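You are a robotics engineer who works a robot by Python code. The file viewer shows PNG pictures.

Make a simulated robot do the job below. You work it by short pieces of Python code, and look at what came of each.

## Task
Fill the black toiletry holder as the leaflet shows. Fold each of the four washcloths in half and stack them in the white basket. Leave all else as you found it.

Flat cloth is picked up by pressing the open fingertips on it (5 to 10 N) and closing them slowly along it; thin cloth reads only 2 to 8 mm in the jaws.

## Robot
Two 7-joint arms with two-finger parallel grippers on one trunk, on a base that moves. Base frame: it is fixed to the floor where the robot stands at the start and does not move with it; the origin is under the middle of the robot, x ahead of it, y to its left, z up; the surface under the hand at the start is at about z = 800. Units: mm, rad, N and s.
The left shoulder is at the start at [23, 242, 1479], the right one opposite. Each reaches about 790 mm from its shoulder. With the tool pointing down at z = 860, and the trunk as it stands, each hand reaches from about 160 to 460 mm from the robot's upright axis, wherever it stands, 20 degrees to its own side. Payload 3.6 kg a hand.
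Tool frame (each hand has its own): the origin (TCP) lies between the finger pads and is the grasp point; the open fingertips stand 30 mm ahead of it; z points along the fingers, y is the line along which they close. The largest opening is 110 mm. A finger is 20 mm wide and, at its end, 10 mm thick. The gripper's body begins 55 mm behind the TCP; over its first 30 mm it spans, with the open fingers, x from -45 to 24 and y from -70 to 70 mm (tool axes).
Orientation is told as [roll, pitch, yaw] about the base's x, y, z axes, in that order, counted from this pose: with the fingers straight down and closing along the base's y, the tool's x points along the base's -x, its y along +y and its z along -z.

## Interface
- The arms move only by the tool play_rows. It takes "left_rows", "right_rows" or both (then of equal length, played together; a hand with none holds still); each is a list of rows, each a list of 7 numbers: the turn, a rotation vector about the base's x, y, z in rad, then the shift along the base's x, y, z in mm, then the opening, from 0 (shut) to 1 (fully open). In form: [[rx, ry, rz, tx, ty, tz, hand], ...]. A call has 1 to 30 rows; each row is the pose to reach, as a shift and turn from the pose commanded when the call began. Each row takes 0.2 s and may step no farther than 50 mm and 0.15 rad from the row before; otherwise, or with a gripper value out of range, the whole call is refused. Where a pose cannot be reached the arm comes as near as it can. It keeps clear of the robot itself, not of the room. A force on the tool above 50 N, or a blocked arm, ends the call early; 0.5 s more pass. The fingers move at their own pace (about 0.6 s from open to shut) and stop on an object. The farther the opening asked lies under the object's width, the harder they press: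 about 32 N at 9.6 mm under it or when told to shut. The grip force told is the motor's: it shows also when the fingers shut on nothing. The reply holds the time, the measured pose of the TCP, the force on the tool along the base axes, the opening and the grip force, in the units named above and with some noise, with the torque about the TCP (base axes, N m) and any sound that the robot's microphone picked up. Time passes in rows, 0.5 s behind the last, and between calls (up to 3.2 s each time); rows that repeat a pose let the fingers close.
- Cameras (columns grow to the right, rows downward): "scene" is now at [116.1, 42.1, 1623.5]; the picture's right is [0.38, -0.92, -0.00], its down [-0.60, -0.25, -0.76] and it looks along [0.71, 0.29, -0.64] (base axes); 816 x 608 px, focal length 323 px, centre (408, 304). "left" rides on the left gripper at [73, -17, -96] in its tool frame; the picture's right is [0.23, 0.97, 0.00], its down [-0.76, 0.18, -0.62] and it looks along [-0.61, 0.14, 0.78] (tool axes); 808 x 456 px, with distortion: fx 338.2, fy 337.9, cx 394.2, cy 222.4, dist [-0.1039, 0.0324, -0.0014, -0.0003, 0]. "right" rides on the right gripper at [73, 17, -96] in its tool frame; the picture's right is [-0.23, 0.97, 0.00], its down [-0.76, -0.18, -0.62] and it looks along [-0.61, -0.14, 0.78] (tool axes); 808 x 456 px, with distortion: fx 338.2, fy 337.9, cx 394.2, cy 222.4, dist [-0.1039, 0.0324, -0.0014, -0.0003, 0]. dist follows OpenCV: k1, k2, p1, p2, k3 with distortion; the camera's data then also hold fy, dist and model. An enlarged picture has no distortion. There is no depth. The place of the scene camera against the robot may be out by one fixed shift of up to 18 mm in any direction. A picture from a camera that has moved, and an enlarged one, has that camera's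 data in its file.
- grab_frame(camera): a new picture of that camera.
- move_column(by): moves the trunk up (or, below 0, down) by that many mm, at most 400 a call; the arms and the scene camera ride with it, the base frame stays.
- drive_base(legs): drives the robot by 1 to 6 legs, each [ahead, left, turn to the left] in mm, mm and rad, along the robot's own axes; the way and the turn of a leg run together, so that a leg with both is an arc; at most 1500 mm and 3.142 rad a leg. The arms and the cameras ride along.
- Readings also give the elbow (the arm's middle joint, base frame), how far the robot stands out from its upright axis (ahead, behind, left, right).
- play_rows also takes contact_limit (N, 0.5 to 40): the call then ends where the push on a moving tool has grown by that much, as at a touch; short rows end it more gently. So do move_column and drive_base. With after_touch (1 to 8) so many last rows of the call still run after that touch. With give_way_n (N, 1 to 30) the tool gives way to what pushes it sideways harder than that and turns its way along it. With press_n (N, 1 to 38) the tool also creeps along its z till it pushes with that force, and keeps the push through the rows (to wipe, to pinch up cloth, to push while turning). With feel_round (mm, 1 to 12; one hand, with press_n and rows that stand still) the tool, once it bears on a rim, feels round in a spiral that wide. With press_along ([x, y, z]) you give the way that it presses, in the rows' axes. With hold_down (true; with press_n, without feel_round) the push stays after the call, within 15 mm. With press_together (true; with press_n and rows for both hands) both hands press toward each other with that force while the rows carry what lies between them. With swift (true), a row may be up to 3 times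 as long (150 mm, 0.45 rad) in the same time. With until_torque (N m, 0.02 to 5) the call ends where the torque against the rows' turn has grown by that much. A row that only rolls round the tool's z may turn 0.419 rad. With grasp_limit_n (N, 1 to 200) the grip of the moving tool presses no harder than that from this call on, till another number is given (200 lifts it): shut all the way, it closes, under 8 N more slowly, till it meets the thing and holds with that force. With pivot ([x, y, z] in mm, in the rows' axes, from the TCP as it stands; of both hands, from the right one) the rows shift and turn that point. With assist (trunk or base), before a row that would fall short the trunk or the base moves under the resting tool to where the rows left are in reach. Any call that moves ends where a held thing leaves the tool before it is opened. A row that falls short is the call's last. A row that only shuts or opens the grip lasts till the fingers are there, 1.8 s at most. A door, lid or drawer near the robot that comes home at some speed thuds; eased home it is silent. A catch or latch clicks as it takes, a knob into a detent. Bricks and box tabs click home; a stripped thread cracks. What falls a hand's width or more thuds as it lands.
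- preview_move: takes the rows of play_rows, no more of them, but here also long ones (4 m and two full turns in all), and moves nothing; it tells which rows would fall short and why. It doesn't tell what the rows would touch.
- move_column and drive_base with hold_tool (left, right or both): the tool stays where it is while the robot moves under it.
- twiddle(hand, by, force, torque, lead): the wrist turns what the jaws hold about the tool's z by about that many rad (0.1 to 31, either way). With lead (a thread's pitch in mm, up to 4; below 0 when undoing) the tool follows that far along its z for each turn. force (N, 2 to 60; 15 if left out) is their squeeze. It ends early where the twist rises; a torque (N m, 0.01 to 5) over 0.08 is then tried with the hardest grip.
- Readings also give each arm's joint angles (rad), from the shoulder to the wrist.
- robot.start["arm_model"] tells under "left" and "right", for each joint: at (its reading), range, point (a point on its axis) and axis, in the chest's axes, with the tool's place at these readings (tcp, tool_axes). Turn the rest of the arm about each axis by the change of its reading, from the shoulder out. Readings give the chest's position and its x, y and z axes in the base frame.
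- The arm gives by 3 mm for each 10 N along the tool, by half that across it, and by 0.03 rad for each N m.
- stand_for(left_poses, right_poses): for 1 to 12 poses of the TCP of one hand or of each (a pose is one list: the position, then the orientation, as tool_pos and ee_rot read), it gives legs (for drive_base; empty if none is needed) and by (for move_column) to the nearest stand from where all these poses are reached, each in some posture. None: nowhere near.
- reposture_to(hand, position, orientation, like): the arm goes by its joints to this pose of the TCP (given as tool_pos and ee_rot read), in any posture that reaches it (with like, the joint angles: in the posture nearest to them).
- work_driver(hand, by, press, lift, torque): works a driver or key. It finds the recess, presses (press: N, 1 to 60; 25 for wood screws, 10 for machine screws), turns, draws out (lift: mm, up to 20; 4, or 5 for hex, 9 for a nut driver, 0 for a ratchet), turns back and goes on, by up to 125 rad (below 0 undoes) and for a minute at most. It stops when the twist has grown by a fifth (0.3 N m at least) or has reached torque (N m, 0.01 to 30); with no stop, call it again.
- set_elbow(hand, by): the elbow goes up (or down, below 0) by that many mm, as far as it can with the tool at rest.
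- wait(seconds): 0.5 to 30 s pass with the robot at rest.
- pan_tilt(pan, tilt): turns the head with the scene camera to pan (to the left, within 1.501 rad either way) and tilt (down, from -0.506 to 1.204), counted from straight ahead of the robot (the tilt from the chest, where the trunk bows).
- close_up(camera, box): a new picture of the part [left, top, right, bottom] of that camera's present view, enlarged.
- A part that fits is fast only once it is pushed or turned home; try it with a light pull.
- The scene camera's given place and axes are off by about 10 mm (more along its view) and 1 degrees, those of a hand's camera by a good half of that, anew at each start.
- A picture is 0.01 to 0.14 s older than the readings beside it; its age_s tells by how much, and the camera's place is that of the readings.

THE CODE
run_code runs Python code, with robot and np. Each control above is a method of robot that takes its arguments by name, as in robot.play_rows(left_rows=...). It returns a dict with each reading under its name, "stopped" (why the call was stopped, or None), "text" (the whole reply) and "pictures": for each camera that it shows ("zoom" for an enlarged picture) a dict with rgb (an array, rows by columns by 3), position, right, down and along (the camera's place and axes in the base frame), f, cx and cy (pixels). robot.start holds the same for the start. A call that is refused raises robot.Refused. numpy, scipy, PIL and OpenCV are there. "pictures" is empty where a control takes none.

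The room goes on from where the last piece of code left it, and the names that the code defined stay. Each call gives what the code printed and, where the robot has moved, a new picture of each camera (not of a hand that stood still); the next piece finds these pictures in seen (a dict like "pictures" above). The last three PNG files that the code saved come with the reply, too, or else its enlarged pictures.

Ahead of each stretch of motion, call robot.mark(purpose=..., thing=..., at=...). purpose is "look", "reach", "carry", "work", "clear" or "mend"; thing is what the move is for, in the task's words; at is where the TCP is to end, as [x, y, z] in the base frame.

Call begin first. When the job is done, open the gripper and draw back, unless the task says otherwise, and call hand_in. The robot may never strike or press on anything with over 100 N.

Request:
begin()

```text
The code runs in /workdir/runs/start0.
time_s: 0.0
left_tool_pos: [378.2, 163.9, 1015.7]
left_ee_rot: [0.009, 0.003, -0.006]
left_force: [0.0, 0.0, 0.0]
left_ft_torque: [0.0, 0.0, 0.0]
left_opening: 110.0
left_grasp_force: 0.0
left_joint angles: [0.15, -0.065, -0.185, 1.625, 0.75, -2.231, 0.974]
left_elbow: [96.1, 216.0, 1175.0]
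right_tool_pos: [441.3, -172.2, 1056.4]
right_ee_rot: [-0.001, -0.002, 0.009]
right_force: [0.0, 0.0, 0.0]
right_ft_torque: [0.0, 0.0, 0.0]
right_opening: 110.0
right_grasp_force: 0.2
right_joint angles: [0.74, 0.485, -1.052, 1.48, 1.445, -1.868, 1.393]
right_elbow: [226.0, -364.9, 1275.0]
trunk travel left (down, up): [-592.0, 171.0]
robot x, y, heading: [0.6, -0.0, -0.002]
stands out: [490.0, 270.0, 300.0, 440.0]
chest position: [3.6, -0.2, 1478.8]
chest axes: [[1.0, 0.0, -0.0083], [0.0, 1.0, 0.0001], [0.0083, -0.0001, 1.0]]
head pan, tilt: [0.393, 0.7]
at 0 s; pictures: scene, right, left
```

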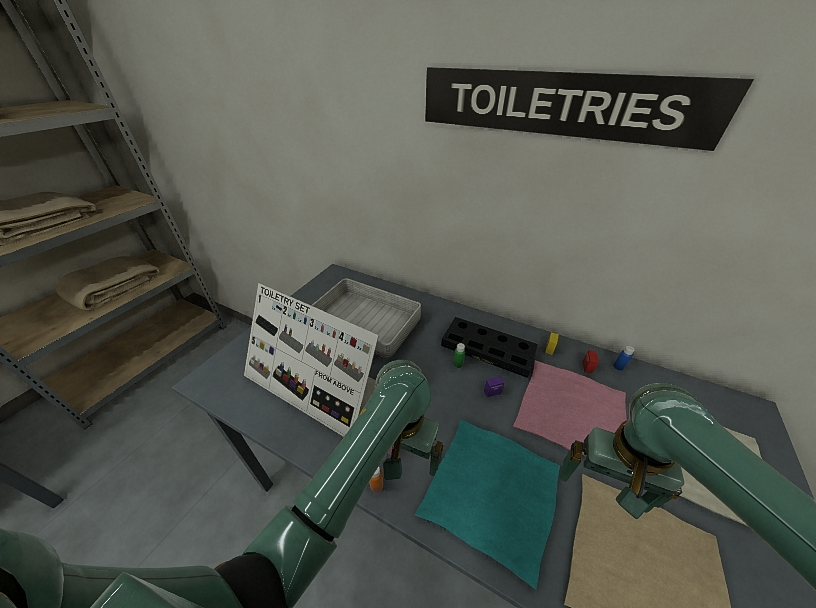

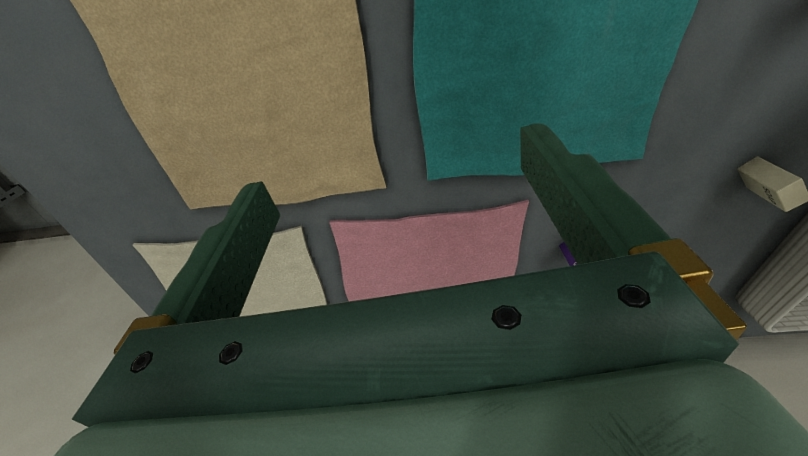

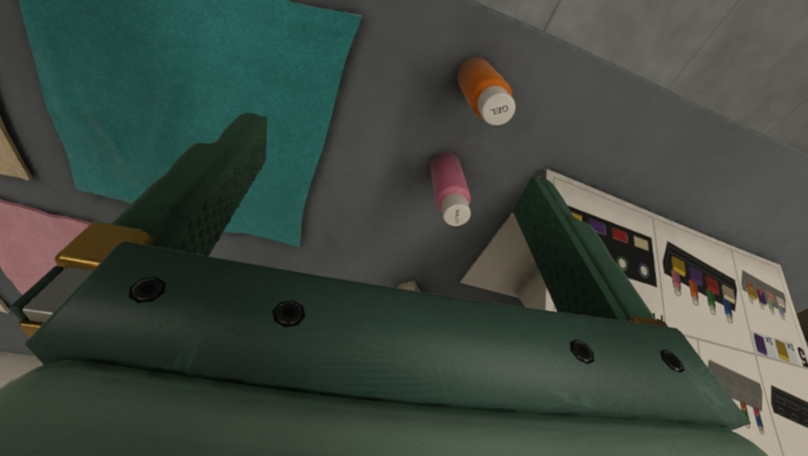

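```python
import os
print(os.getcwd(), robot.start.keys())
r=robot.close_up(camera="scene", box=[235,275,395,445])
print(r['text'])
r=robot.close_up(camera="scene", box=[425,300,655,410])
r=robot.close_up(camera="scene", box=[290,260,440,370])
print(robot.start['arm_model'])
for k,v in robot.start['pictures'].items():
    print(k,{a:b for a,b in v.items() if a!='rgb'})
```

```text
/workdir/runs/start0 dict_keys(['stopped', 'text', 'time_s', 'left_tool_pos', 'left_ee_rot', 'left_force', 'left_ft_torque', 'left_opening', 'left_grasp_force', 'left_joint angles', 'left_elbow', 'right_tool_pos', 'right_ee_rot', 'right_force', 'right_ft_torque', 'right_opening', 'right_grasp_force', 'right_joint angles', 'right_elbow', 'trunk travel left (down, up)', 'robot x, y, heading', 'stands out', 'chest position', 'chest axes', 'head pan, tilt', 'pictures', 'arm_model'])
3.58 times; it has an f, cx and cy of its own
{'left': {'at': [0.1508, -0.06423, -0.18483, 1.62543, 0.75067, -2.22983, 0.9732], 'range': [[-1.15192, 2.96706], [-0.40143, 2.56563], [-2.56563, 2.56563], [0.03491, 2.51327], [-2.86234, 2.86234], [-2.86234, 2.86234], [-3.00197, 3.00197]], 'point': [[19.5, 173.8, 0.2], [19.5, 241.8, 0.2], [33.6, 235.8, -92.1], [94.7, 216.4, -302.9], [189.1, 197.7, -311.7], [377.2, 162.5, -269.9], [377.5, 163.0, -324.9]], 'axis': [[0.0, -1.0, 0.0001], [0.9886, 0.0, 0.1506], [-0.1503, 0.0642, 0.9866], [-0.1911, -0.981, 0.0347], [-0.9603, 0.1796, -0.2134], [-0.7213, -0.4875, 0.492], [-0.0061, -0.0079, 1.0]], 'slides': [False, False, False, False, False, False, False], 'tcp': [378.3, 164.1, -459.9], 'tool_axes': [[-1.0, 0.0051, -0.006], [0.005, 1.0, 0.008], [0.0061, 0.0079, -1.0]]}, 'right': {'at': [0.74054, 0.48485, -1.05226, 1.47952, 1.44461, -1.86715, 1.3933], 'range': [[-1.15192, 2.96706], [-0.40143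, 2.56563], [-2.56563, 2.56563], [0.03491, 2.51327], [-2.86234, 2.86234], [-2.86234, 2.86234], [-3.00197, 3.00197]], 'point': [[19.5, -173.6, 0.3], [19.5, -241.6, 0.3], [75.4, -285.3, -60.8], [224.4, -364.7, -202.3], [303.7, -313.6, -223.6], [439.0, -172.1, -228.3], [439.6, -172.1, -283.3]], 'axis': [[0.0, -1.0, 0.0001], [-0.7378, 0.0, -0.675], [0.5972, -0.4662, -0.6527], [0.4849, -0.4384, 0.7567], [0.6907, 0.7227, -0.0239], [0.8591, -0.1452, -0.4907], [0.011, -0.0004, -0.9999]], 'slides': [False, False, False, False, False, False, False], 'tcp': [441.1, -172.2, -418.3], 'tool_axes': [[-0.9999, -0.0093, -0.011], [-0.0093, 1.0, -0.0005], [0.011, -0.0004, -0.9999]]}}
scene {'position': array([ 116.1,   42.1, 1623.5]), 'right': array([ 3.827e-01, -9.239e-01, -2.000e-04]), 'down': array([-0.5958, -0.2467, -0.7643]), 'along': array([ 0.7061,  0.2926, -0.6449]), 'f': 322.7, 'cx': 408.0, 'cy': 304.0, 'age_s': 0.035}
right {'position': array([ 368.9, -156.2, 1152.2]), 'right': array([2.185e-01, 9.758e-01, 2.000e-04]), 'down': array([ 0.7622, -0.1708,  0.6245]), 'along': array([ 0.6094, -0.1363, -0.781 ]), 'f': 338.2, 'cx': 394.2, 'cy': 222.4, 'fy': 337.9, 'dist': array([-0.1039,  0.0324, -0.0014, -0.0003,  0.    ]), 'model': 'radial', 'age_s': 0.031}
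left {'position': array([ 305.5,  146.3, 1112.1]), 'right': array([-0.2218,  0.9751,  0.0089]), 'down': array([0.7647, 0.1683, 0.622 ]), 'along': array([ 0.605 ,  0.1449, -0.783 ]), 'f': 338.2, 'cx': 394.2, 'cy': 222.4, 'fy': 337.9, 'dist': array([-0.1039,  0.0324, -0.0014, -0.0003,  0.    ]), 'model': 'radial', 'age_s': 0.031}
at 0 s; pictures: 002_zoom.png, 003_zoom.png, 004_zoom.png
```

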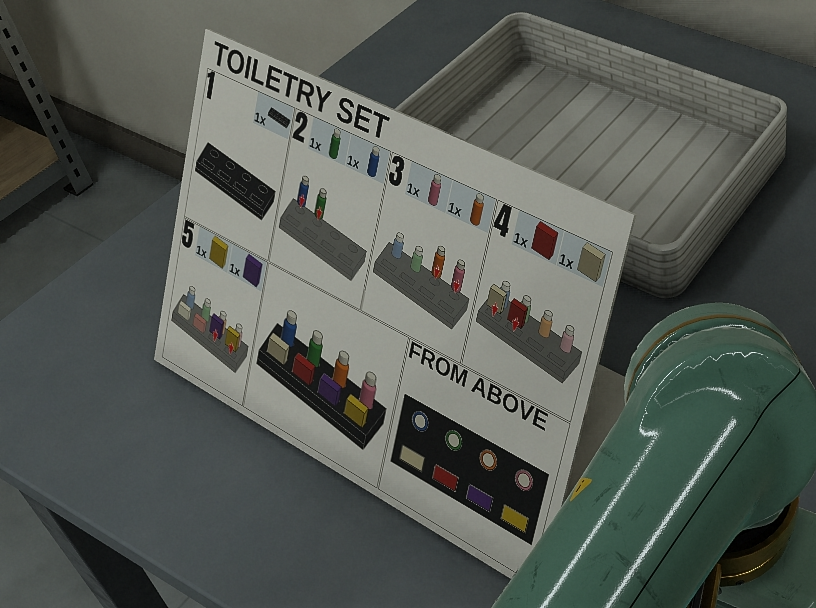

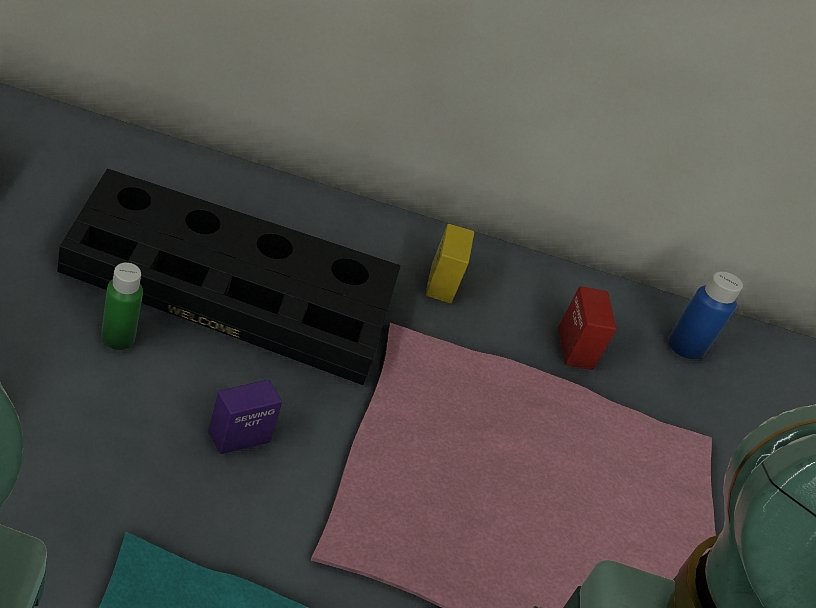

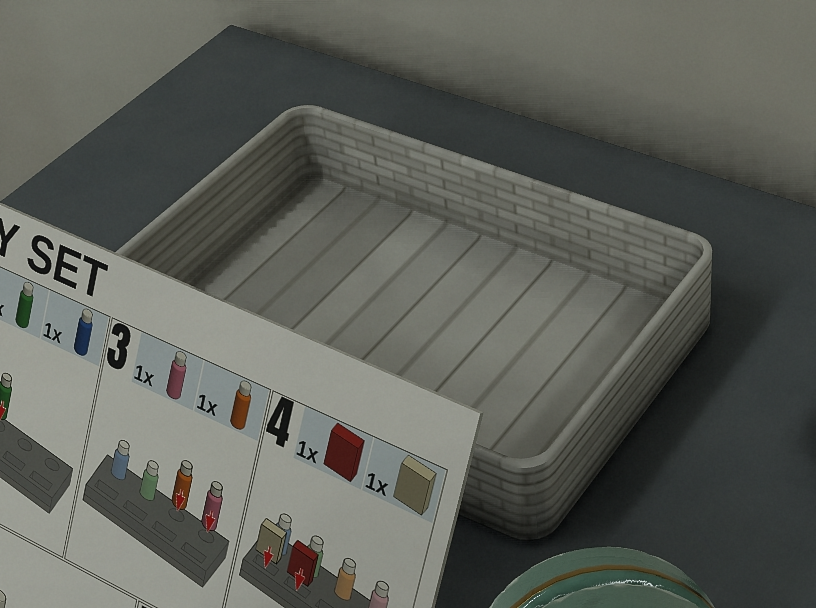

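```python
r=robot.close_up(camera="scene", box=[245,285,325,365])
r=robot.close_up(camera="scene", box=[300,305,385,385])
r=robot.close_up(camera="scene", box=[265,350,365,435])
```

```text
at 0 s; pictures: 005_zoom.png, 006_zoom.png, 007_zoom.png
```

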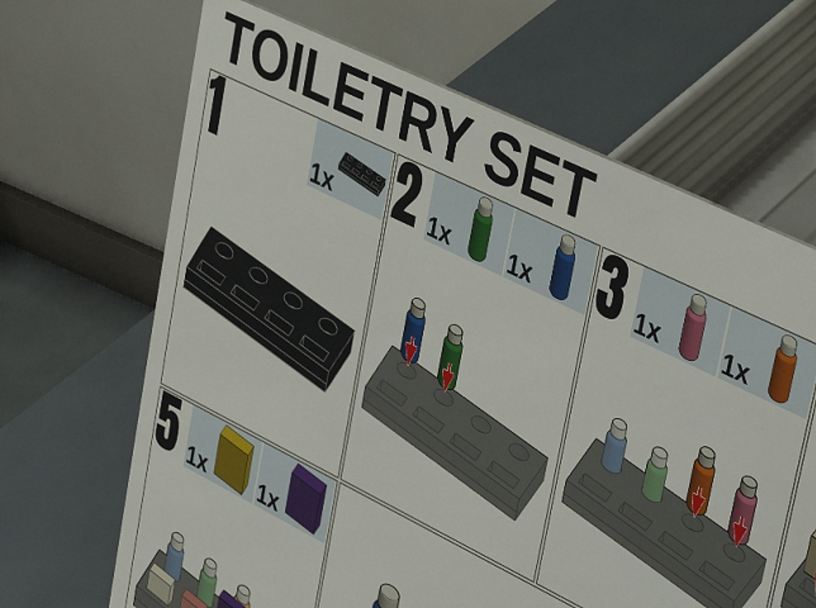

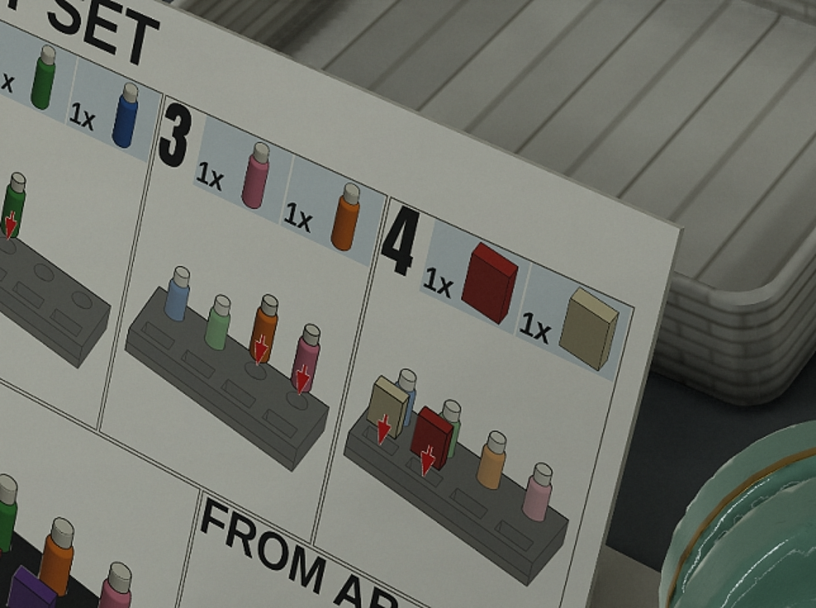

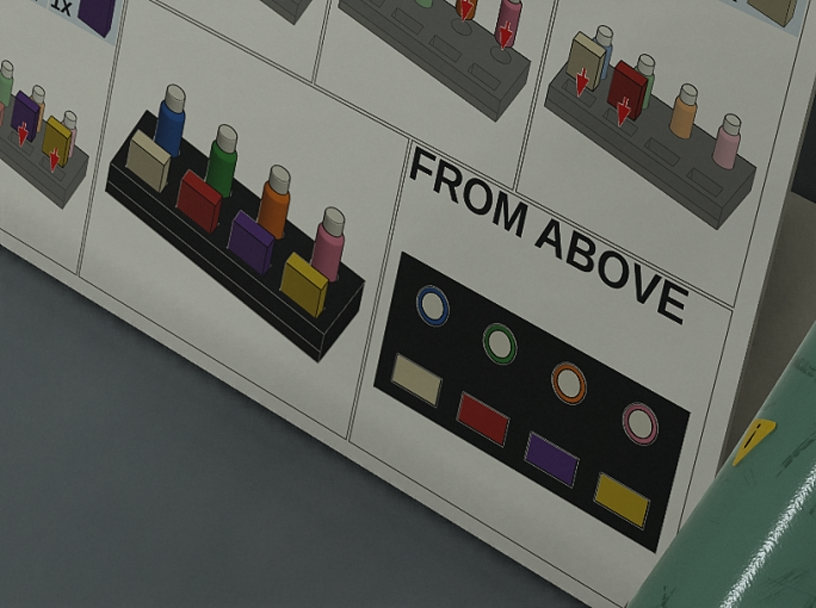

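```python
import cv2, json
from PIL import Image, ImageDraw
from scipy.spatial.transform import Rotation as Rot
np.set_printoptions(precision=1, suppress=True, linewidth=160)
def ray(p,u,v):
    if 'dist' in p and p.get('dist') is not None:
        K=np.array([[p['f'],0,p['cx']],[0,p.get('fy',p['f']),p['cy']],[0,0,1.]])
        xy=cv2.undistortPointsIter(np.array([[[u,v]]],float),K,np.array(p['dist'],float),None,None,(cv2.TERM_CRITERIA_COUNT|cv2.TERM_CRITERIA_EPS,50,1e-9))[0,0]
    else:
        xy=[(u-p['cx'])/p['f'],(v-p['cy'])/p['f']]
    d=np.array(p['right'])*xy[0]+np.array(p['down'])*xy[1]+np.array(p['along'])
    return np.array(p['position'],float), d/np.linalg.norm(d)
def onz(p,u,v,z):
    o,d=ray(p,u,v); return o+d*(z-o[2])/d[2]
def proj(p,X):
    X=np.atleast_2d(np.array(X,float))-np.array(p['position'])
    c=np.stack([X@np.array(p['right']),X@np.array(p['down']),X@np.array(p['along'])],1)
    x,y=c[:,0]/c[:,2],c[:,1]/c[:,2]
    if p.get('dist') is not None:
        k1,k2,p1,p2,k3=p['dist']; r2=x*x+y*y; s=1+k1*r2+k2*r2*r2+k3*r2**3
        x,y=x*s+2*p1*x*y+p2*(r2+2*x*x), y*s+p1*(r2+2*y*y)+2*p2*x*y
    return np.stack([x*p['f']+p['cx'],y*p.get('fy',p['f'])+p['cy']],1)
def tri(obs):
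    A=np.zeros((3,3));b=np.zeros(3);R=[]
    for p,u,v in obs:
        o,d=ray(p,u,v);M=np.eye(3)-np.outer(d,d);A+=M;b+=M@o;R.append((o,M))
    X=np.linalg.solve(A,b)
    return X,[round(float(np.linalg.norm(M@(X-o))),1) for o,M in R]
S0=robot.start['pictures']['scene'];L0=robot.start['pictures']['left'];R0=robot.start['pictures']['right']
pts={'teal FL':(462,420),'teal FR':(560,466),'teal NR':(535,588),'teal NL':(416,515),'pink FL':(535,361),'pink FR':(626,392),'pink NL':(513,427),'tan FL':(583,475),'tan FR':(716,535),'table FL':(332,264),'table NL':(173,387),'table FR':(776,402),'green':(459,365),'purple':(493,392),'yellow':(550,352),'red':(589,370),'blue':(620,366),'orange':(376,487),'cream cloth FR':(756,438),'leaf L':(244,377),'leaf R':(345,438)}
for k,(u,v) in pts.items(): print(k,onz(S0,u,v,800))
print('teal FL',tri([(S0,462,420),(L0,299,246),(R0,643,159)]))
print('teal FR',tri([(S0,560,466),(L0,77,189),(R0,427,179)]))
print('teal NL',tri([(S0,416,515),(L0,361,15)]))
print('tan FL',tri([(S0,583,475),(R0,386,187),(L0,31,179)]))
print('pink NL',tri([(S0,513,427),(R0,528,201)]))
print('teal FL hands',tri([(L0,299,246),(R0,643,159)]))
print('teal FR hands',tri([(L0,77,189),(R0,427,179)]))
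def ortho(p,x0,x1,y0,y1,z,s=1.0):
    xs=np.arange(x1,x0,-1/s);ys=np.arange(y1,y0,-1/s)
    X,Y=np.meshgrid(xs,ys,indexing='ij')
    uv=proj(p,np.stack([X.ravel(),Y.ravel(),np.full(X.size,z)],1)).reshape(X.shape+(2,)).astype(np.float32)
    return cv2.remap(np.ascontiguousarray(p['rgb']),uv[...,0],uv[...,1],cv2.INTER_CUBIC)
def grid(im,x0,x1,y0,y1,s,step=100):
    I=Image.fromarray(im);d=ImageDraw.Draw(I)
    for x in range(int(np.ceil(x0/step))*step,int(x1)+1,step):
        d.line([(0,(x1-x)*s),(I.width,(x1-x)*s)],fill=(255,255,0),width=1);d.text((2,(x1-x)*s),str(x),fill=(255,255,0))
    for y in range(int(np.ceil(y0/step))*step,int(y1)+1,step):
        d.line([((y1-y)*s,0),((y1-y)*s,I.height)],fill=(255,255,0),width=1);d.text(((y1-y)*s+2,2),str(y),fill=(255,255,0))
    return I
grid(ortho(S0,150,1000,-700,950,800,0.7),150,1000,-700,950,0.7).save('o.png')
```

```text
teal FL [613.9  86.3 800. ]
teal FR [ 586.2 -171.2  800. ]
teal NR [ 323.8 -138.   800. ]
teal NL [350.6 120.1 800. ]
pink FL [909.5 -78.9 800. ]
pink FR [ 890.1 -342.7  800. ]
pink NL [646.9 -47.7 800. ]
tan FL [ 585.  -223.9  800. ]
tan FR [ 561.5 -486.9  800. ]
table FL [1148.7  851.6  800. ]
table NL [384.5 924.9 800. ]
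table FR [1018.8 -742.6  800. ]
green [798.3 146.4 800. ]
purple [738.   24.7 800. ]
yellow [ 969.1 -121.4  800. ]
red [ 937.1 -241.6  800. ]
blue [ 992.8 -334.1  800. ]
orange [368.3 228.7 800. ]
cream cloth FR [ 861.7 -647.7  800. ]
leaf L [495.6 753.4 800. ]
leaf R [444.7 359.2 800. ]
teal FL (array([609. ,  92.2, 804.8]), [6.5, 5.1, 3.0])
teal FR (array([ 583.1, -167.4,  801.1]), [3.8, 4.6, 4.1])
teal NL (array([347.7, 125.1, 795.1]), [6.3, 6.3])
tan FL (array([ 583.7, -219.9,  798.4]), [4.5, 5.8, 5.7])
pink NL (array([637.5, -46. , 813.3]), [0.8, 0.8])
teal FL hands (array([610. ,  96.3, 802.1]), [2.0, 2.0])
teal FR hands (array([ 581. , -164.9,  802.2]), [3.8, 3.8])
at 0 s; pictures: o.png
```

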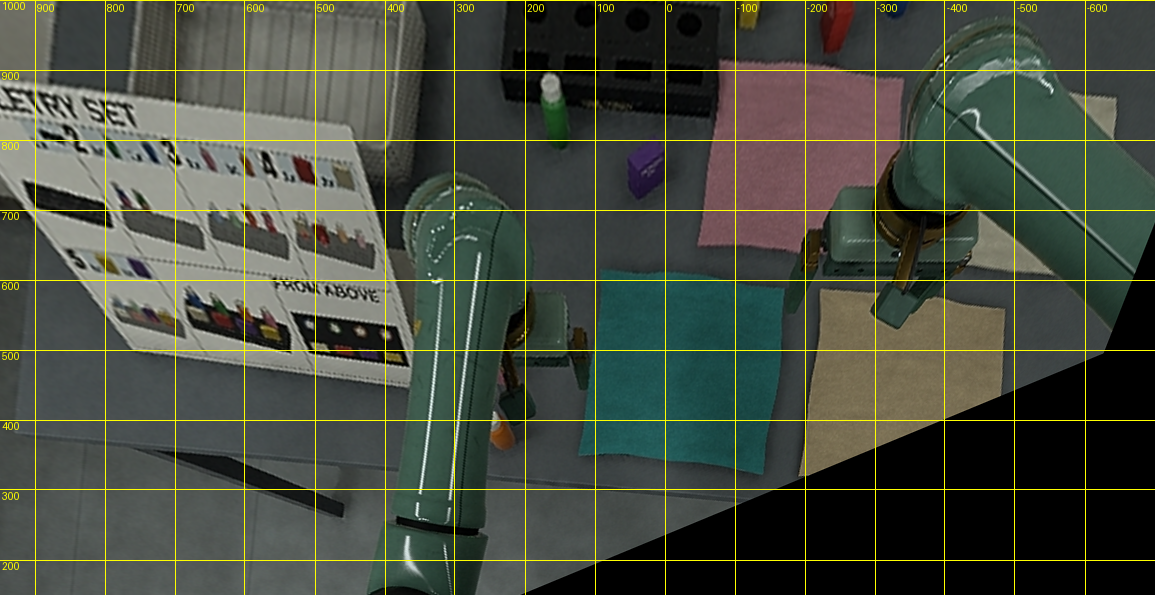

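```python
def sf(l=None,r=None):
    kw={}
    if l: kw['left_poses']=l
    if r: kw['right_poses']=r
    try:
        o=robot.stand_for(**kw); print(o['text']); return o
    except Exception as e: print('ERR',e)
sf(l=[[940,180,900,0,0,0]])
sf(l=[[940,180,900,0,-0.5,0]])
sf(l=[[940,180,900,0,0.5,0]])
sf(r=[[993,-334,870,0,0,0]])
sf(r=[[993,-334,870,0,-0.5,0]])
sf(r=[[993,-334,870,0,-1.0,0]])
sf(l=[[368,228,870,0,0,0]])
sf(l=[[368,228,870,0,0,0],[940,30,900,0,0,0]])
sf(l=[[700,228,870,0,0,0]])
```

```text
legs: [[225.0, 225.0, 0.0], [0.0, 0.0, -1.571]]
by: -300.0
legs: [[225.0, 150.0, 0.0], [0.0, 0.0, -0.524]]
by: -300.0
legs: None
by: None
legs: [[600.0, -825.0, 0.0], [0.0, 0.0, 1.571]]
by: -300.0
legs: [[150.0, -225.0, 0.0], [0.0, 0.0, 1.047]]
by: -300.0
legs: [[150.0, -225.0, 0.0], [0.0, 0.0, 1.047]]
by: -300.0
legs: []
by: -100.0
legs: [[150.0, -75.0, 0.0], [0.0, 0.0, -1.047]]
by: -300.0
legs: [[150.0, 0.0, 0.0]]
by: -300.0
at 0 s; pictures: scene
```

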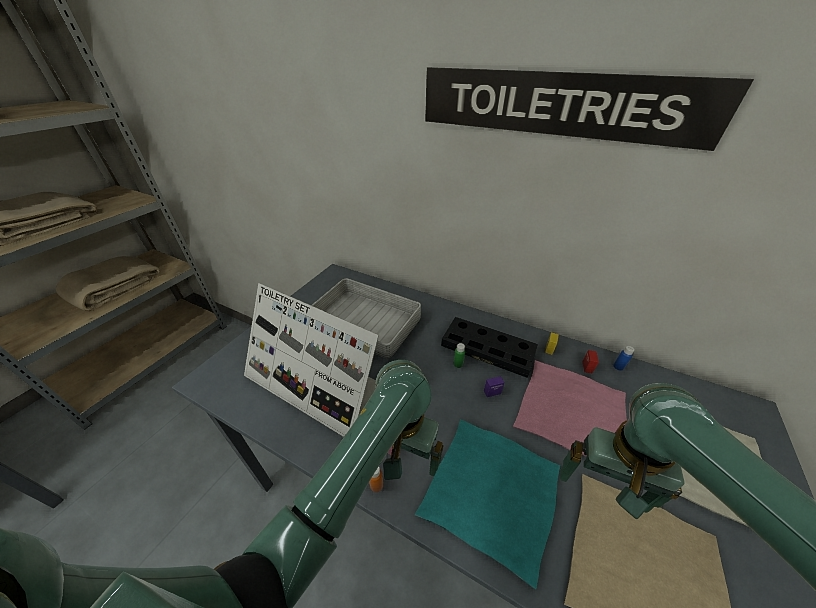

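```python
robot.mark(purpose="look", thing="washcloths and the table's edge", at=[441,-172,1056])
r=robot.pan_tilt(pan=-0.25, tilt=1.05)
print(r['text'])
S1=robot.grab_frame(camera="scene")['pictures']['scene']
grid(ortho(S1,0,1100,-900,700,800,0.7),0,1100,-900,700,0.7).save('o.png')
```

```text
time_s: 1.4
left_tool_pos: [378.2, 164.0, 1015.6]
left_ee_rot: [0.009, 0.003, -0.006]
left_force: [-0.1, 0.0, 0.0]
left_ft_torque: [0.0, -0.01, 0.0]
left_opening: 110.0
left_grasp_force: 0.2
left_joint angles: [0.15, -0.065, -0.185, 1.625, 0.75, -2.231, 0.974]
left_elbow: [96.1, 216.0, 1175.0]
right_tool_pos: [441.4, -172.2, 1056.4]
right_ee_rot: [-0.001, -0.002, 0.009]
right_force: [-0.1, -0.1, -0.1]
right_ft_torque: [0.01, -0.01, 0.0]
right_opening: 110.0
right_grasp_force: 0.0
right_joint angles: [0.74, 0.485, -1.052, 1.48, 1.445, -1.868, 1.393]
right_elbow: [226.0, -364.9, 1275.0]
trunk travel left (down, up): [-592.0, 171.0]
robot x, y, heading: [0.6, -0.0, -0.002]
stands out: [490.0, 270.0, 300.0, 440.0]
chest position: [3.6, -0.2, 1478.8]
chest axes: [[1.0, 0.0, -0.0083], [0.0, 1.0, 0.0001], [0.0083, -0.0001, 1.0]]
head pan, tilt: [-0.248, 1.051]
at 1 s; pictures: scene, o.png
```

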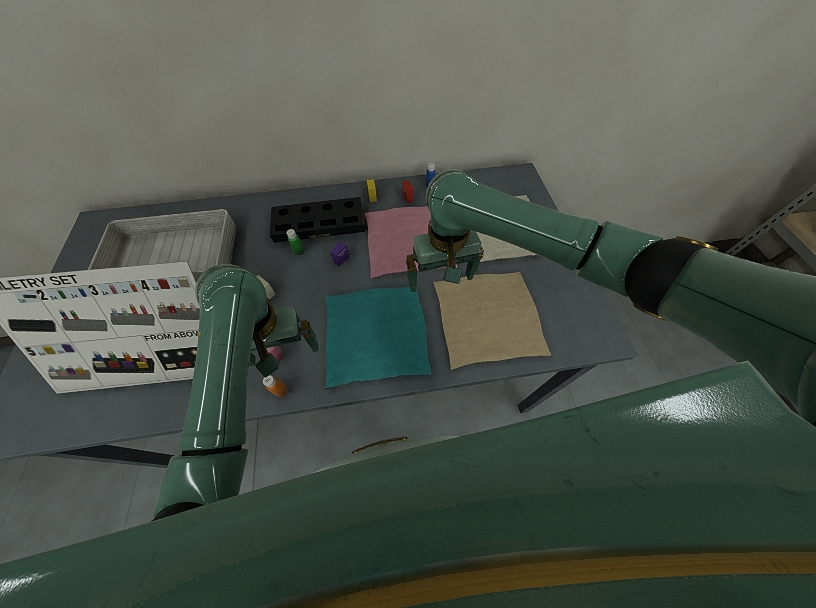

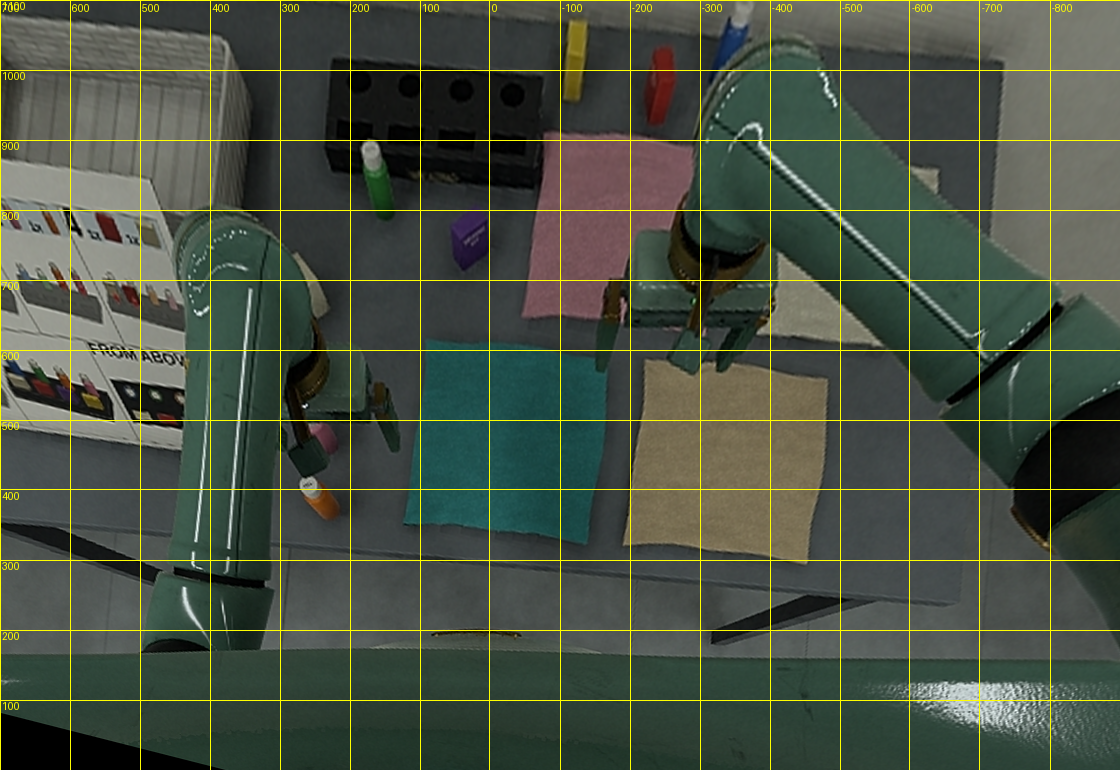

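```python
Z1=robot.close_up(camera="scene", box=[262,175,392,272])['pictures']['zoom']
Z2=robot.close_up(camera="scene", box=[350,150,460,232])['pictures']['zoom']
Z3=robot.close_up(camera="scene", box=[80,190,290,346])['pictures']['zoom']
```

```text
at 1 s; pictures: 021_zoom.png, 022_zoom.png, 023_zoom.png
```

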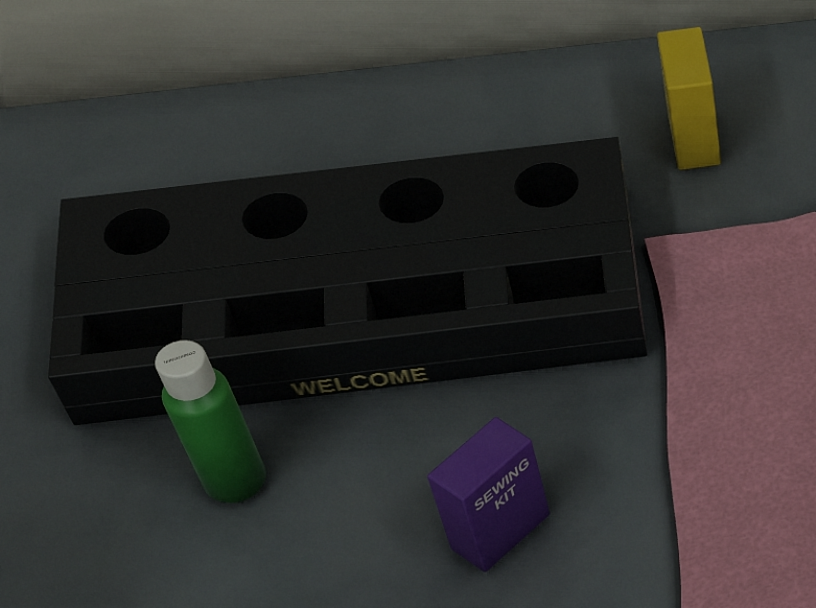

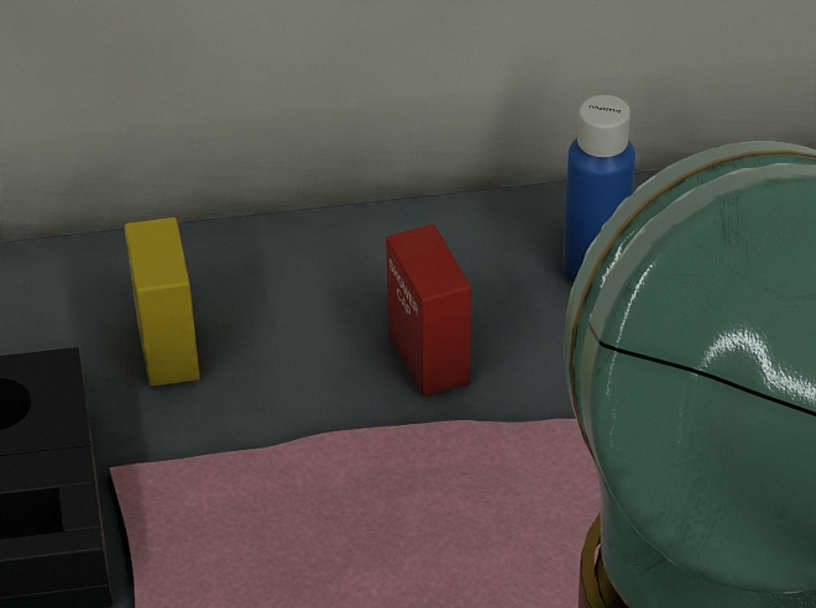

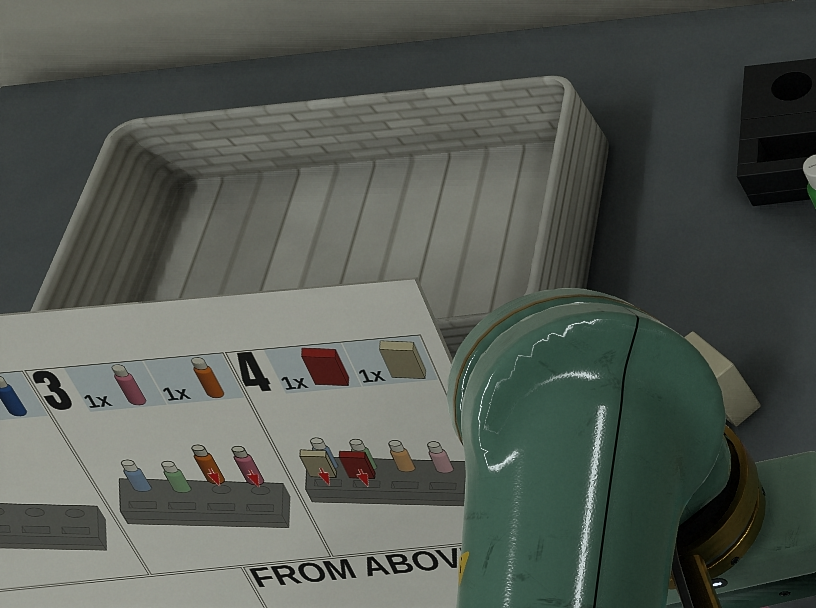

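```python
Z4=robot.close_up(camera="left", box=[330,30,630,260])['pictures']['zoom']
Z5=robot.close_up(camera="right", box=[690,130,808,240])['pictures']['zoom']
Z6=robot.close_up(camera="scene", box=[230,260,350,410])['pictures']['zoom']
```

```text
at 1 s; pictures: 024_zoom.png, 025_zoom.png, 026_zoom.png
```

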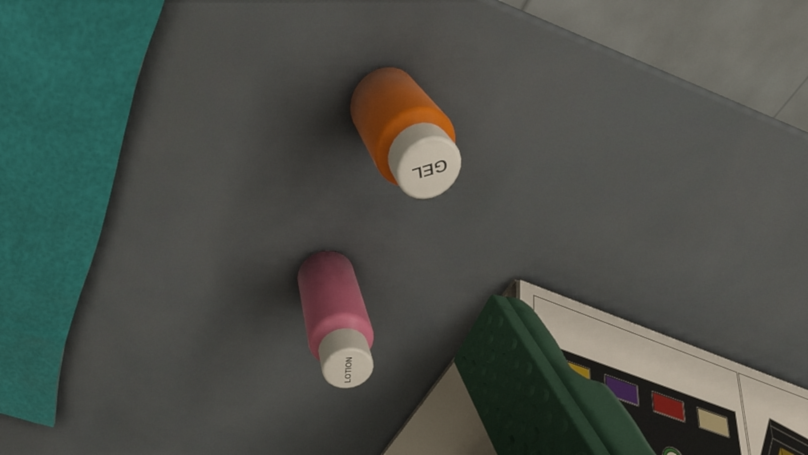

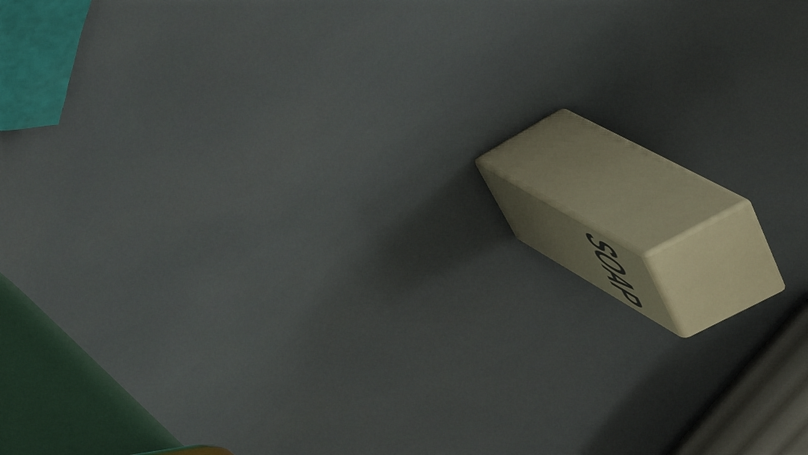

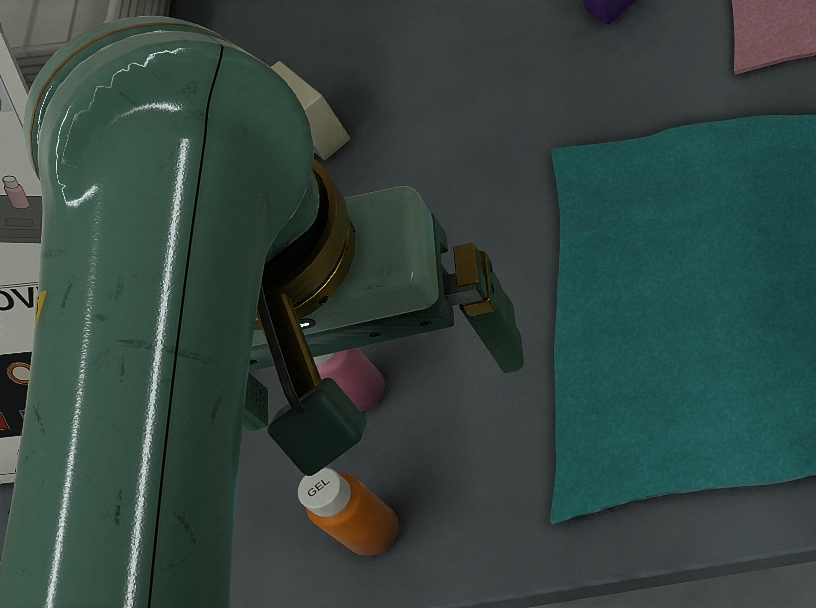

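```python
def height(p,ub,vb,ut,vt,z=800):
    B=onz(p,ub,vb,z);o,d=ray(p,ut,vt)
    t=((B-o)[:2]@d[:2])/(d[:2]@d[:2]);T=o+t*d
    return B,T[2]-z,np.linalg.norm((T-B)[:2])
print('holder NL',height(Z1,75,424,49,377)); print('holder NR',height(Z1,647,355,639,306))
print('purple',height(Z1,485,571,464,502), height(Z1,550,513,531,441))
print('yellow',height(Z2,150,385,135,289),height(Z2,199,380,190,283))
print('red',height(Z2,423,395,421,297),height(Z2,470,384,470,286))
print('soap',height(Z5,475,160,646,254),height(Z5,565,108,750,201))
H=842
for n,uv in dict(FL=(62,200),FR=(618,138),NL=(49,377),NR=(639,306),h1=(137,231),h2=(275,215),h3=(411,200),h4=(546,184),h1l=(104,234),h1r=(169,228),s1a=(83,317),s1b=(182,305),s1c=(81,354),s4a=(506,266),s4b=(602,256),s4c=(512,303),s4d=(607,292)).items(): print(n,onz(Z1,*uv,H))
for n,uv in dict(a=(429,476),b=(496,418),c=(531,441),d=(464,502)).items(): print('purple',n,onz(Z1,*uv,865))
for n,uv in dict(a=(125,223),b=(177,218),c=(190,283),d=(135,289)).items(): print('yellow',n,onz(Z2,*uv,865))
for n,uv in dict(a=(387,236),b=(434,225),c=(470,286),d=(421,297)).items(): print('red',n,onz(Z2,*uv,865))
for n,uv in dict(a=(646,254),b=(750,201),c=(786,290),d=(685,338)).items(): print('soap',n,onz(Z5,*uv,865))
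print('orange top',tri([(Z4,429,168),(Z6,319,487)]))
print('green',height(Z1,236,481,180,357))
print('blue top',onz(Z2,605,108,892))
print('pink top',onz(Z4,348,369,892),'orange',onz(Z4,429,168,892))
print('basket',height(Z3,607,175,566,78))
for n,uv in dict(FL=(118,122),FR=(566,78)).items(): print('basket rim',n,onz(Z3,*uv,875))
print('leaflet base R',onz(Z4,518,280,800))
print('leaflet top R',tri([(S0,377,335),(S1,187,262)]))
```

```text
holder NL (array([853.2, 224.5, 800. ]), np.float64(34.870314188266775), np.float64(0.15615092976692146))
holder NR (array([827.6, -63.6, 800. ]), np.float64(35.466974271195454), np.float64(0.0835536529996315))
purple (array([711.2,  37.1, 800. ]), np.float64(52.8911145974231), np.float64(0.1297892943226914)) (array([738.3,   1.2, 800. ]), np.float64(54.118695264562234), np.float64(0.39616324583172285))
yellow (array([ 956.4, -105.1,  800. ]), np.float64(55.40939039955481), np.float64(1.0326236984216508)) (array([ 954. , -127.8,  800. ]), np.float64(55.71181550067786), np.float64(0.6698517878657526))
red (array([ 919. , -226.4,  800. ]), np.float64(56.469128895413746), np.float64(0.7397744190739362)) (array([ 920.5, -249.3,  800. ]), np.float64(56.35298492846459), np.float64(0.8164171874821795))
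soap (array([654.6, 227.9, 800. ]), np.float64(54.06539255161965), np.float64(0.6943409381735092)) (array([640.6, 246.4, 800. ]), np.float64(54.19956161852849), np.float64(0.04227490835517658))
FL [966.4 211.1 842. ]
FR [940.8 -74.  842. ]
NL [846.  222.3 842. ]
NR [821.2 -63.3 842. ]
h1 [934.6 175.  842. ]
h2 [928.6 105.9 842. ]
h3 [922.2  37.1 842. ]
h4 [916.5 -32.  842. ]
h1l [936.6 191.4 842. ]
h1r [932.7 159.1 842. ]
s1a [881.6 204.5 842. ]
s1b [877.7 156.4 842. ]
s1c [857.2 206.6 842. ]
s4a [864.3  -3.4 842. ]
s4b [859.2 -51.3 842. ]
s4c [838.7  -2.5 842. ]
s4d [834.4 -49.5 842. ]
purple a [719.8  49.4 865. ]
purple b [746.4  14.9 865. ]
purple c [728.8   1.2 865. ]
purple d [701.   36.1 865. ]
yellow a [ 988.4 -106.7  865. ]
yellow b [ 985.9 -129.8  865. ]
yellow c [ 943.1 -127.1  865. ]
yellow d [ 945.3 -103.   865. ]
red a [ 951.3 -218.1  865. ]
red b [ 953.1 -240.2  865. ]
red c [ 911.  -245.8  865. ]
red d [ 909.5 -223.2  865. ]
soap a [643.5 214.3 865. ]
soap b [630.8 231.8 865. ]
soap c [665.2 257.6 865. ]
soap d [677.9 239.8 865. ]
orange top (array([350.5, 210.2, 945.1]), [2.7, 2.7])
green (array([796.3, 148.8, 800. ]), np.float64(88.84715061664804), np.float64(0.3042328877130493))
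blue top [ 977. -325.  892.]
pink top [457.6 236.  892. ] orange [366.3 234.  892. ]
basket (array([916.2, 340.2, 800. ]), np.float64(98.34205272200711), np.float64(14.810768022486467))
basket rim FL [986.  671.1 875. ]
basket rim FR [949.9 338.3 875. ]
leaflet base R [440.1 346.5 800. ]
leaflet top R (array([ 622.5,  337.4, 1030. ]), [0.6, 0.6])
at 1 s; pictures: none, as the robot has not moved
```

```python
from scipy.optimize import least_squares
AM=robot.start['arm_model']
R_DOWN=np.diag([-1.,1,-1])
def Rrpy(rpy): return Rot.from_euler('xyz',rpy).as_matrix()@R_DOWN
def rpyR(R): return Rot.from_matrix(R@R_DOWN.T).as_euler('xyz')
def rodr(a,t):
    K=np.array([[0,-a[2],a[1]],[a[2],0,-a[0]],[-a[1],a[0],0]]);return np.eye(3)+np.sin(t)*K+(1-np.cos(t))*K@K
MOD={}
for h in ('left','right'):
    m=AM[h];ax=np.array(m['axis']);ax/=np.linalg.norm(ax,axis=1)[:,None]
    MOD[h]=dict(at=np.array(m['at']),ax=ax,pt=np.array(m['point']),tcp=np.array(m['tcp']),R=Rot.from_matrix(np.array(m['tool_axes']).T).as_matrix(),rng=np.array(m['range']))
def fk(h,q,full=False):
    m=MOD[h];R=np.eye(3);t=np.zeros(3);P=[];A=[]
    for i in range(7):
        P.append(R@m['pt'][i]+t);A.append(R@m['ax'][i])
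        Ri=rodr(m['ax'][i],q[i]-m['at'][i]);t=R@(m['pt'][i]-Ri@m['pt'][i])+t;R=R@Ri
    p=R@m['tcp']+t;Rt=R@m['R']
    return (p,Rt,np.array(P),np.array(A)) if full else (p,Rt)
def chest(bx,by,hd,z):
    Rc=Rot.from_euler('z',hd).as_matrix()@Rot.from_euler('y',0.0083).as_matrix()
    return np.array([bx,by,z])+Rot.from_euler('z',hd).as_matrix()@np.array([3.,0,0]),Rc
def ik(h,p,R,C,q0,iters=60,margin=0.03):
    c,Rc=C;pl=Rc.T@(np.array(p,float)-c);Rl=Rc.T@R;q=np.array(q0,float);rng=MOD[h]['rng']
    for it in range(iters):
        pp,RR,P,A=fk(h,q,True)
        e=np.r_[(pl-pp)/300,Rot.from_matrix(Rl@RR.T).as_rotvec()]
        if np.linalg.norm(e)<5e-4:break
        J=np.r_[np.cross(A,pp-P).T/300,A.T]
        w=np.ones(7)
        for _ in range(3):
            Jw=J*w;dq=w*(Jw.T@np.linalg.solve(Jw@Jw.T+0.002*np.eye(6),e))
            bad=((q+dq<rng[:,0]+margin)&(dq<0)|(q+dq>rng[:,1]-margin)&(dq>0))&(w>0.5)
            if not bad.any():break
            w[bad]=0.05
        n=np.abs(dq).max()
        if n>0.3:dq*=0.3/n
        q=np.clip(q+dq,rng[:,0]+margin,rng[:,1]-margin)
    pp,RR,P,A=fk(h,q,True)
    return q,np.linalg.norm(pl-pp),np.linalg.norm(Rot.from_matrix(Rl@RR.T).as_rotvec()),(Rc@P.T).T+c
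def toolR(az,tilt,roll=0):
    # fingers lean by tilt from straight down toward azimuth az; roll about the tool's own axis (as yaw when vertical)
    return Rot.from_euler('z',az).as_matrix()@Rot.from_euler('y',-tilt).as_matrix()@Rot.from_euler('z',roll).as_matrix()@R_DOWN
print(toolR(0,0.5))
st=robot.start
C0=(np.array(st['chest position']),np.array(st['chest axes']).T)
for h in ('left','right'):
    p,R=fk(h,st[h+'_joint angles']);print(C0[1]@p+C0[0],st[h+'_tool_pos'],rpyR(C0[1]@R)*1000)
for tgt in ([700,228,870],[760,228,870],[800,228,870],[850,228,870]):
    d=np.array(tgt)-np.array(st['left_tool_pos'])
    print(tgt,robot.preview_move(left_rows=[[0,0,0,*d,1]])['text'])
```

```text
[[-0.9  0.   0.5]
 [ 0.   1.   0. ]
 [-0.5  0.  -0.9]]
[ 377.5  163.8 1015.4] [378.2, 163.9, 1015.7] [ 8.8  3.9 -5. ]
[ 441.  -172.4 1056.7] [441.3, -172.2, 1056.4] [-0.5 -2.1 10.1]
[700, 228, 870] left hand would fall short: row 1 (row 1: the arm is stretched; short by 201.0 mm and 0.0 rad; the last pose is in reach with the trunk moved by -500.0 mm; with assist the robot looks for a place from which the rows are in reach)
[760, 228, 870] left hand would fall short: row 1 (row 1: the arm is stretched; short by 254.0 mm and 0.0 rad; the last pose is in reach with the trunk moved by -550.0 mm; with assist the robot looks for a place from which the rows are in reach)
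[800, 228, 870] left hand would fall short: row 1 (row 1: the arm is stretched; short by 291.0 mm and 0.0 rad; no clear posture reaches the last pose from here; it does with the base 200.0 mm ahead and 0.0 to the left and the trunk moved by -300.0; with assist the robot looks for a place from which the rows are in reach)
[850, 228, 870] left hand would fall short: row 1 (row 1: the arm is stretched; short by 337.0 mm and 0.0 rad; no clear posture reaches the last pose from here; it does with the base 300.0 mm ahead and 0.0 to the left and the trunk moved by -300.0; with assist the robot looks for a place from which the rows are in reach)
at 1 s; pictures: scene
```

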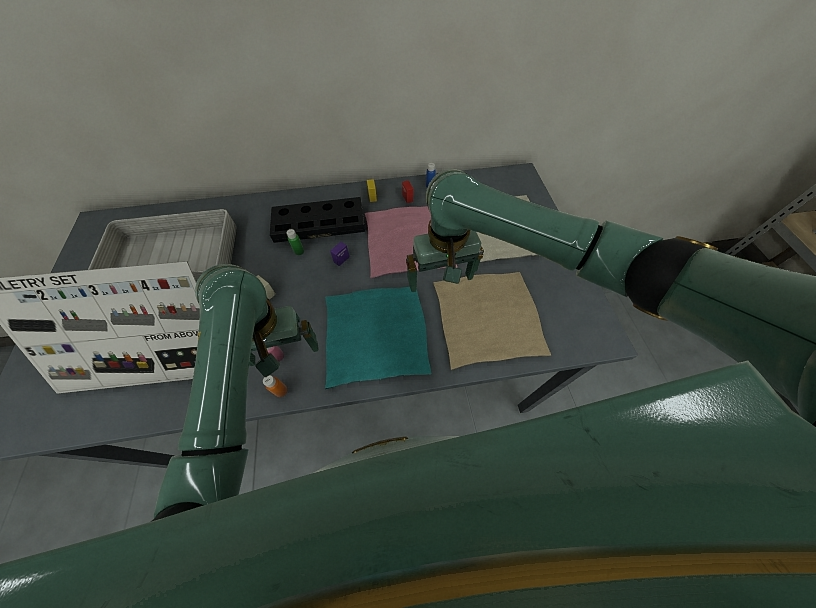

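```python
def edge_x(y): return 298+0.092*y
def sf2(l=None,r=None):
    kw={}
    if l: kw['left_poses']=l
    if r: kw['right_poses']=r
    o=robot.stand_for(**kw); 
    legs=o.get('legs'); by=o.get('by')
    if legs: 
        x,y=legs[0][:2]; print(l,r,'->',legs,by,'gap',round(edge_x(y)-x))
    else: print(l,r,'->',legs,by)
for x in (720,740,760,780,800,820,850):
    sf2(l=[[x,150,830,0,0,0]],r=[[x,-150,830,0,0,0]])
for x in (780,820,860,900):
    sf2(l=[[x,650,850,0,-0.5,0]],r=[[x,450,850,0,-0.5,0]])
sf2(l=[[860,550,850,0,0,0]])
sf2(r=[[860,550,850,0,0,0]])
```

```text
[[720, 150, 830, 0, 0, 0]] [[720, -150, 830, 0, 0, 0]] -> [[225.0, 0.0, 0.0]] -300.0 gap 73
[[740, 150, 830, 0, 0, 0]] [[740, -150, 830, 0, 0, 0]] -> [[225.0, 0.0, 0.0]] -300.0 gap 73
[[760, 150, 830, 0, 0, 0]] [[760, -150, 830, 0, 0, 0]] -> [[225.0, 0.0, 0.0]] -300.0 gap 73
[[780, 150, 830, 0, 0, 0]] [[780, -150, 830, 0, 0, 0]] -> [[225.0, 0.0, 0.0]] -300.0 gap 73
[[800, 150, 830, 0, 0, 0]] [[800, -150, 830, 0, 0, 0]] -> [[225.0, 0.0, 0.0]] -300.0 gap 73
[[820, 150, 830, 0, 0, 0]] [[820, -150, 830, 0, 0, 0]] -> [[225.0, 0.0, 0.0]] -300.0 gap 73
[[850, 150, 830, 0, 0, 0]] [[850, -150, 830, 0, 0, 0]] -> None None
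[[780, 650, 850, 0, -0.5, 0]] [[780, 450, 850, 0, -0.5, 0]] -> [[225.0, 450.0, 0.0]] -300.0 gap 114
[[820, 650, 850, 0, -0.5, 0]] [[820, 450, 850, 0, -0.5, 0]] -> [[225.0, 525.0, 0.0]] -300.0 gap 121
[[860, 650, 850, 0, -0.5, 0]] [[860, 450, 850, 0, -0.5, 0]] -> [[225.0, 525.0, 0.0]] -300.0 gap 121
[[900, 650, 850, 0, -0.5, 0]] [[900, 450, 850, 0, -0.5, 0]] -> [[225.0, 525.0, 0.0]] -300.0 gap 121
[[860, 550, 850, 0, 0, 0]] None -> [[225.0, 300.0, 0.0], [0.0, 0.0, -0.524]] -300.0 gap 101
None [[860, 550, 850, 0, 0, 0]] -> [[225.0, 375.0, 0.0], [0.0, 0.0, 1.047]] -300.0 gap 108
at 1 s; pictures: scene
```

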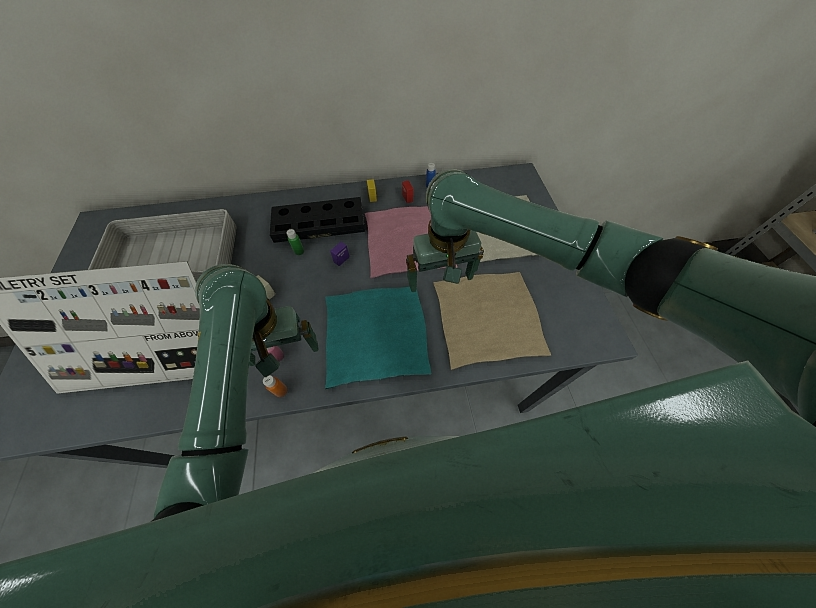

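```python
p0=np.array(st['left_tool_pos'])
def prev_line(h,p0,R0,p1,R1,n=20,pre=None):
    rows=[]
    rv=Rot.from_matrix(R1@R0.T).as_rotvec()
    for i in range(1,n+1):
        rows.append([*(rv*i/n),*((np.array(p1)-p0)*i/n),0])
    return rows
for z in (800,900,1000,1100):
    R1=toolR(-np.pi/2,0.9)
    rv=Rot.from_matrix(R1@Rrpy(st['left_ee_rot']).T).as_rotvec()
    xs=[260,240,220,200,180,160,150,140,130,120,110,100,90,80,70,60,50,40,20,0]
    rows=[[*rv,*(np.array([x,-10,z])-p0),0] for x in xs]
    t=robot.preview_move(left_rows=rows)['text']
    print(z,t[:700]);print()
```

```text
800 left hand would fall short: row 1, 2, 3, 6, 7, 8, 9, 10, 11, 12, 13, 14, 15, 16, 17, 18, 19, 20 (row 1: the arm is stretched; short by 14.0 mm and 0.087 rad; no clear posture reaches the last pose from here; it does with the base 0.0 mm ahead and -100.0 to the left and the trunk moved by -300.0; with assist the robot looks for a place from which the rows are in reach)

900 left hand would fall short: row 6, 7, 8, 9, 10, 11, 12, 13, 14, 15, 16, 17, 18, 19, 20 (row 6: the arm would meet the robot's body; short by 15.0 mm and 0.0 rad; no clear posture reaches the last pose from here; it does with the base 0.0 mm ahead and -100.0 to the left and the trunk moved by -150.0; with assist the robot looks for a place from which the rows are in reach)

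1000 left hand would fall short: row 11, 12, 13, 14, 15, 16, 17, 18, 19, 20 (row 11: the arm would meet the robot's body; short by 13.0 mm and 0.0 rad; no clear posture reaches the last pose from here; it does with the base 0.0 mm ahead and -100.0 to the left; with assist the robot looks for a place from which the rows are in reach)

1100 left hand would fall short: row 9, 10, 11, 12, 13, 14, 15, 16, 17, 18, 19, 20 (row 9: the arm would meet the robot's body; short by 8.0 mm and 0.0 rad; the last pose is in reach with the trunk moved by -500.0 mm; with assist the robot looks for a place from which the rows are in reach)
at 1 s; pictures: scene
```

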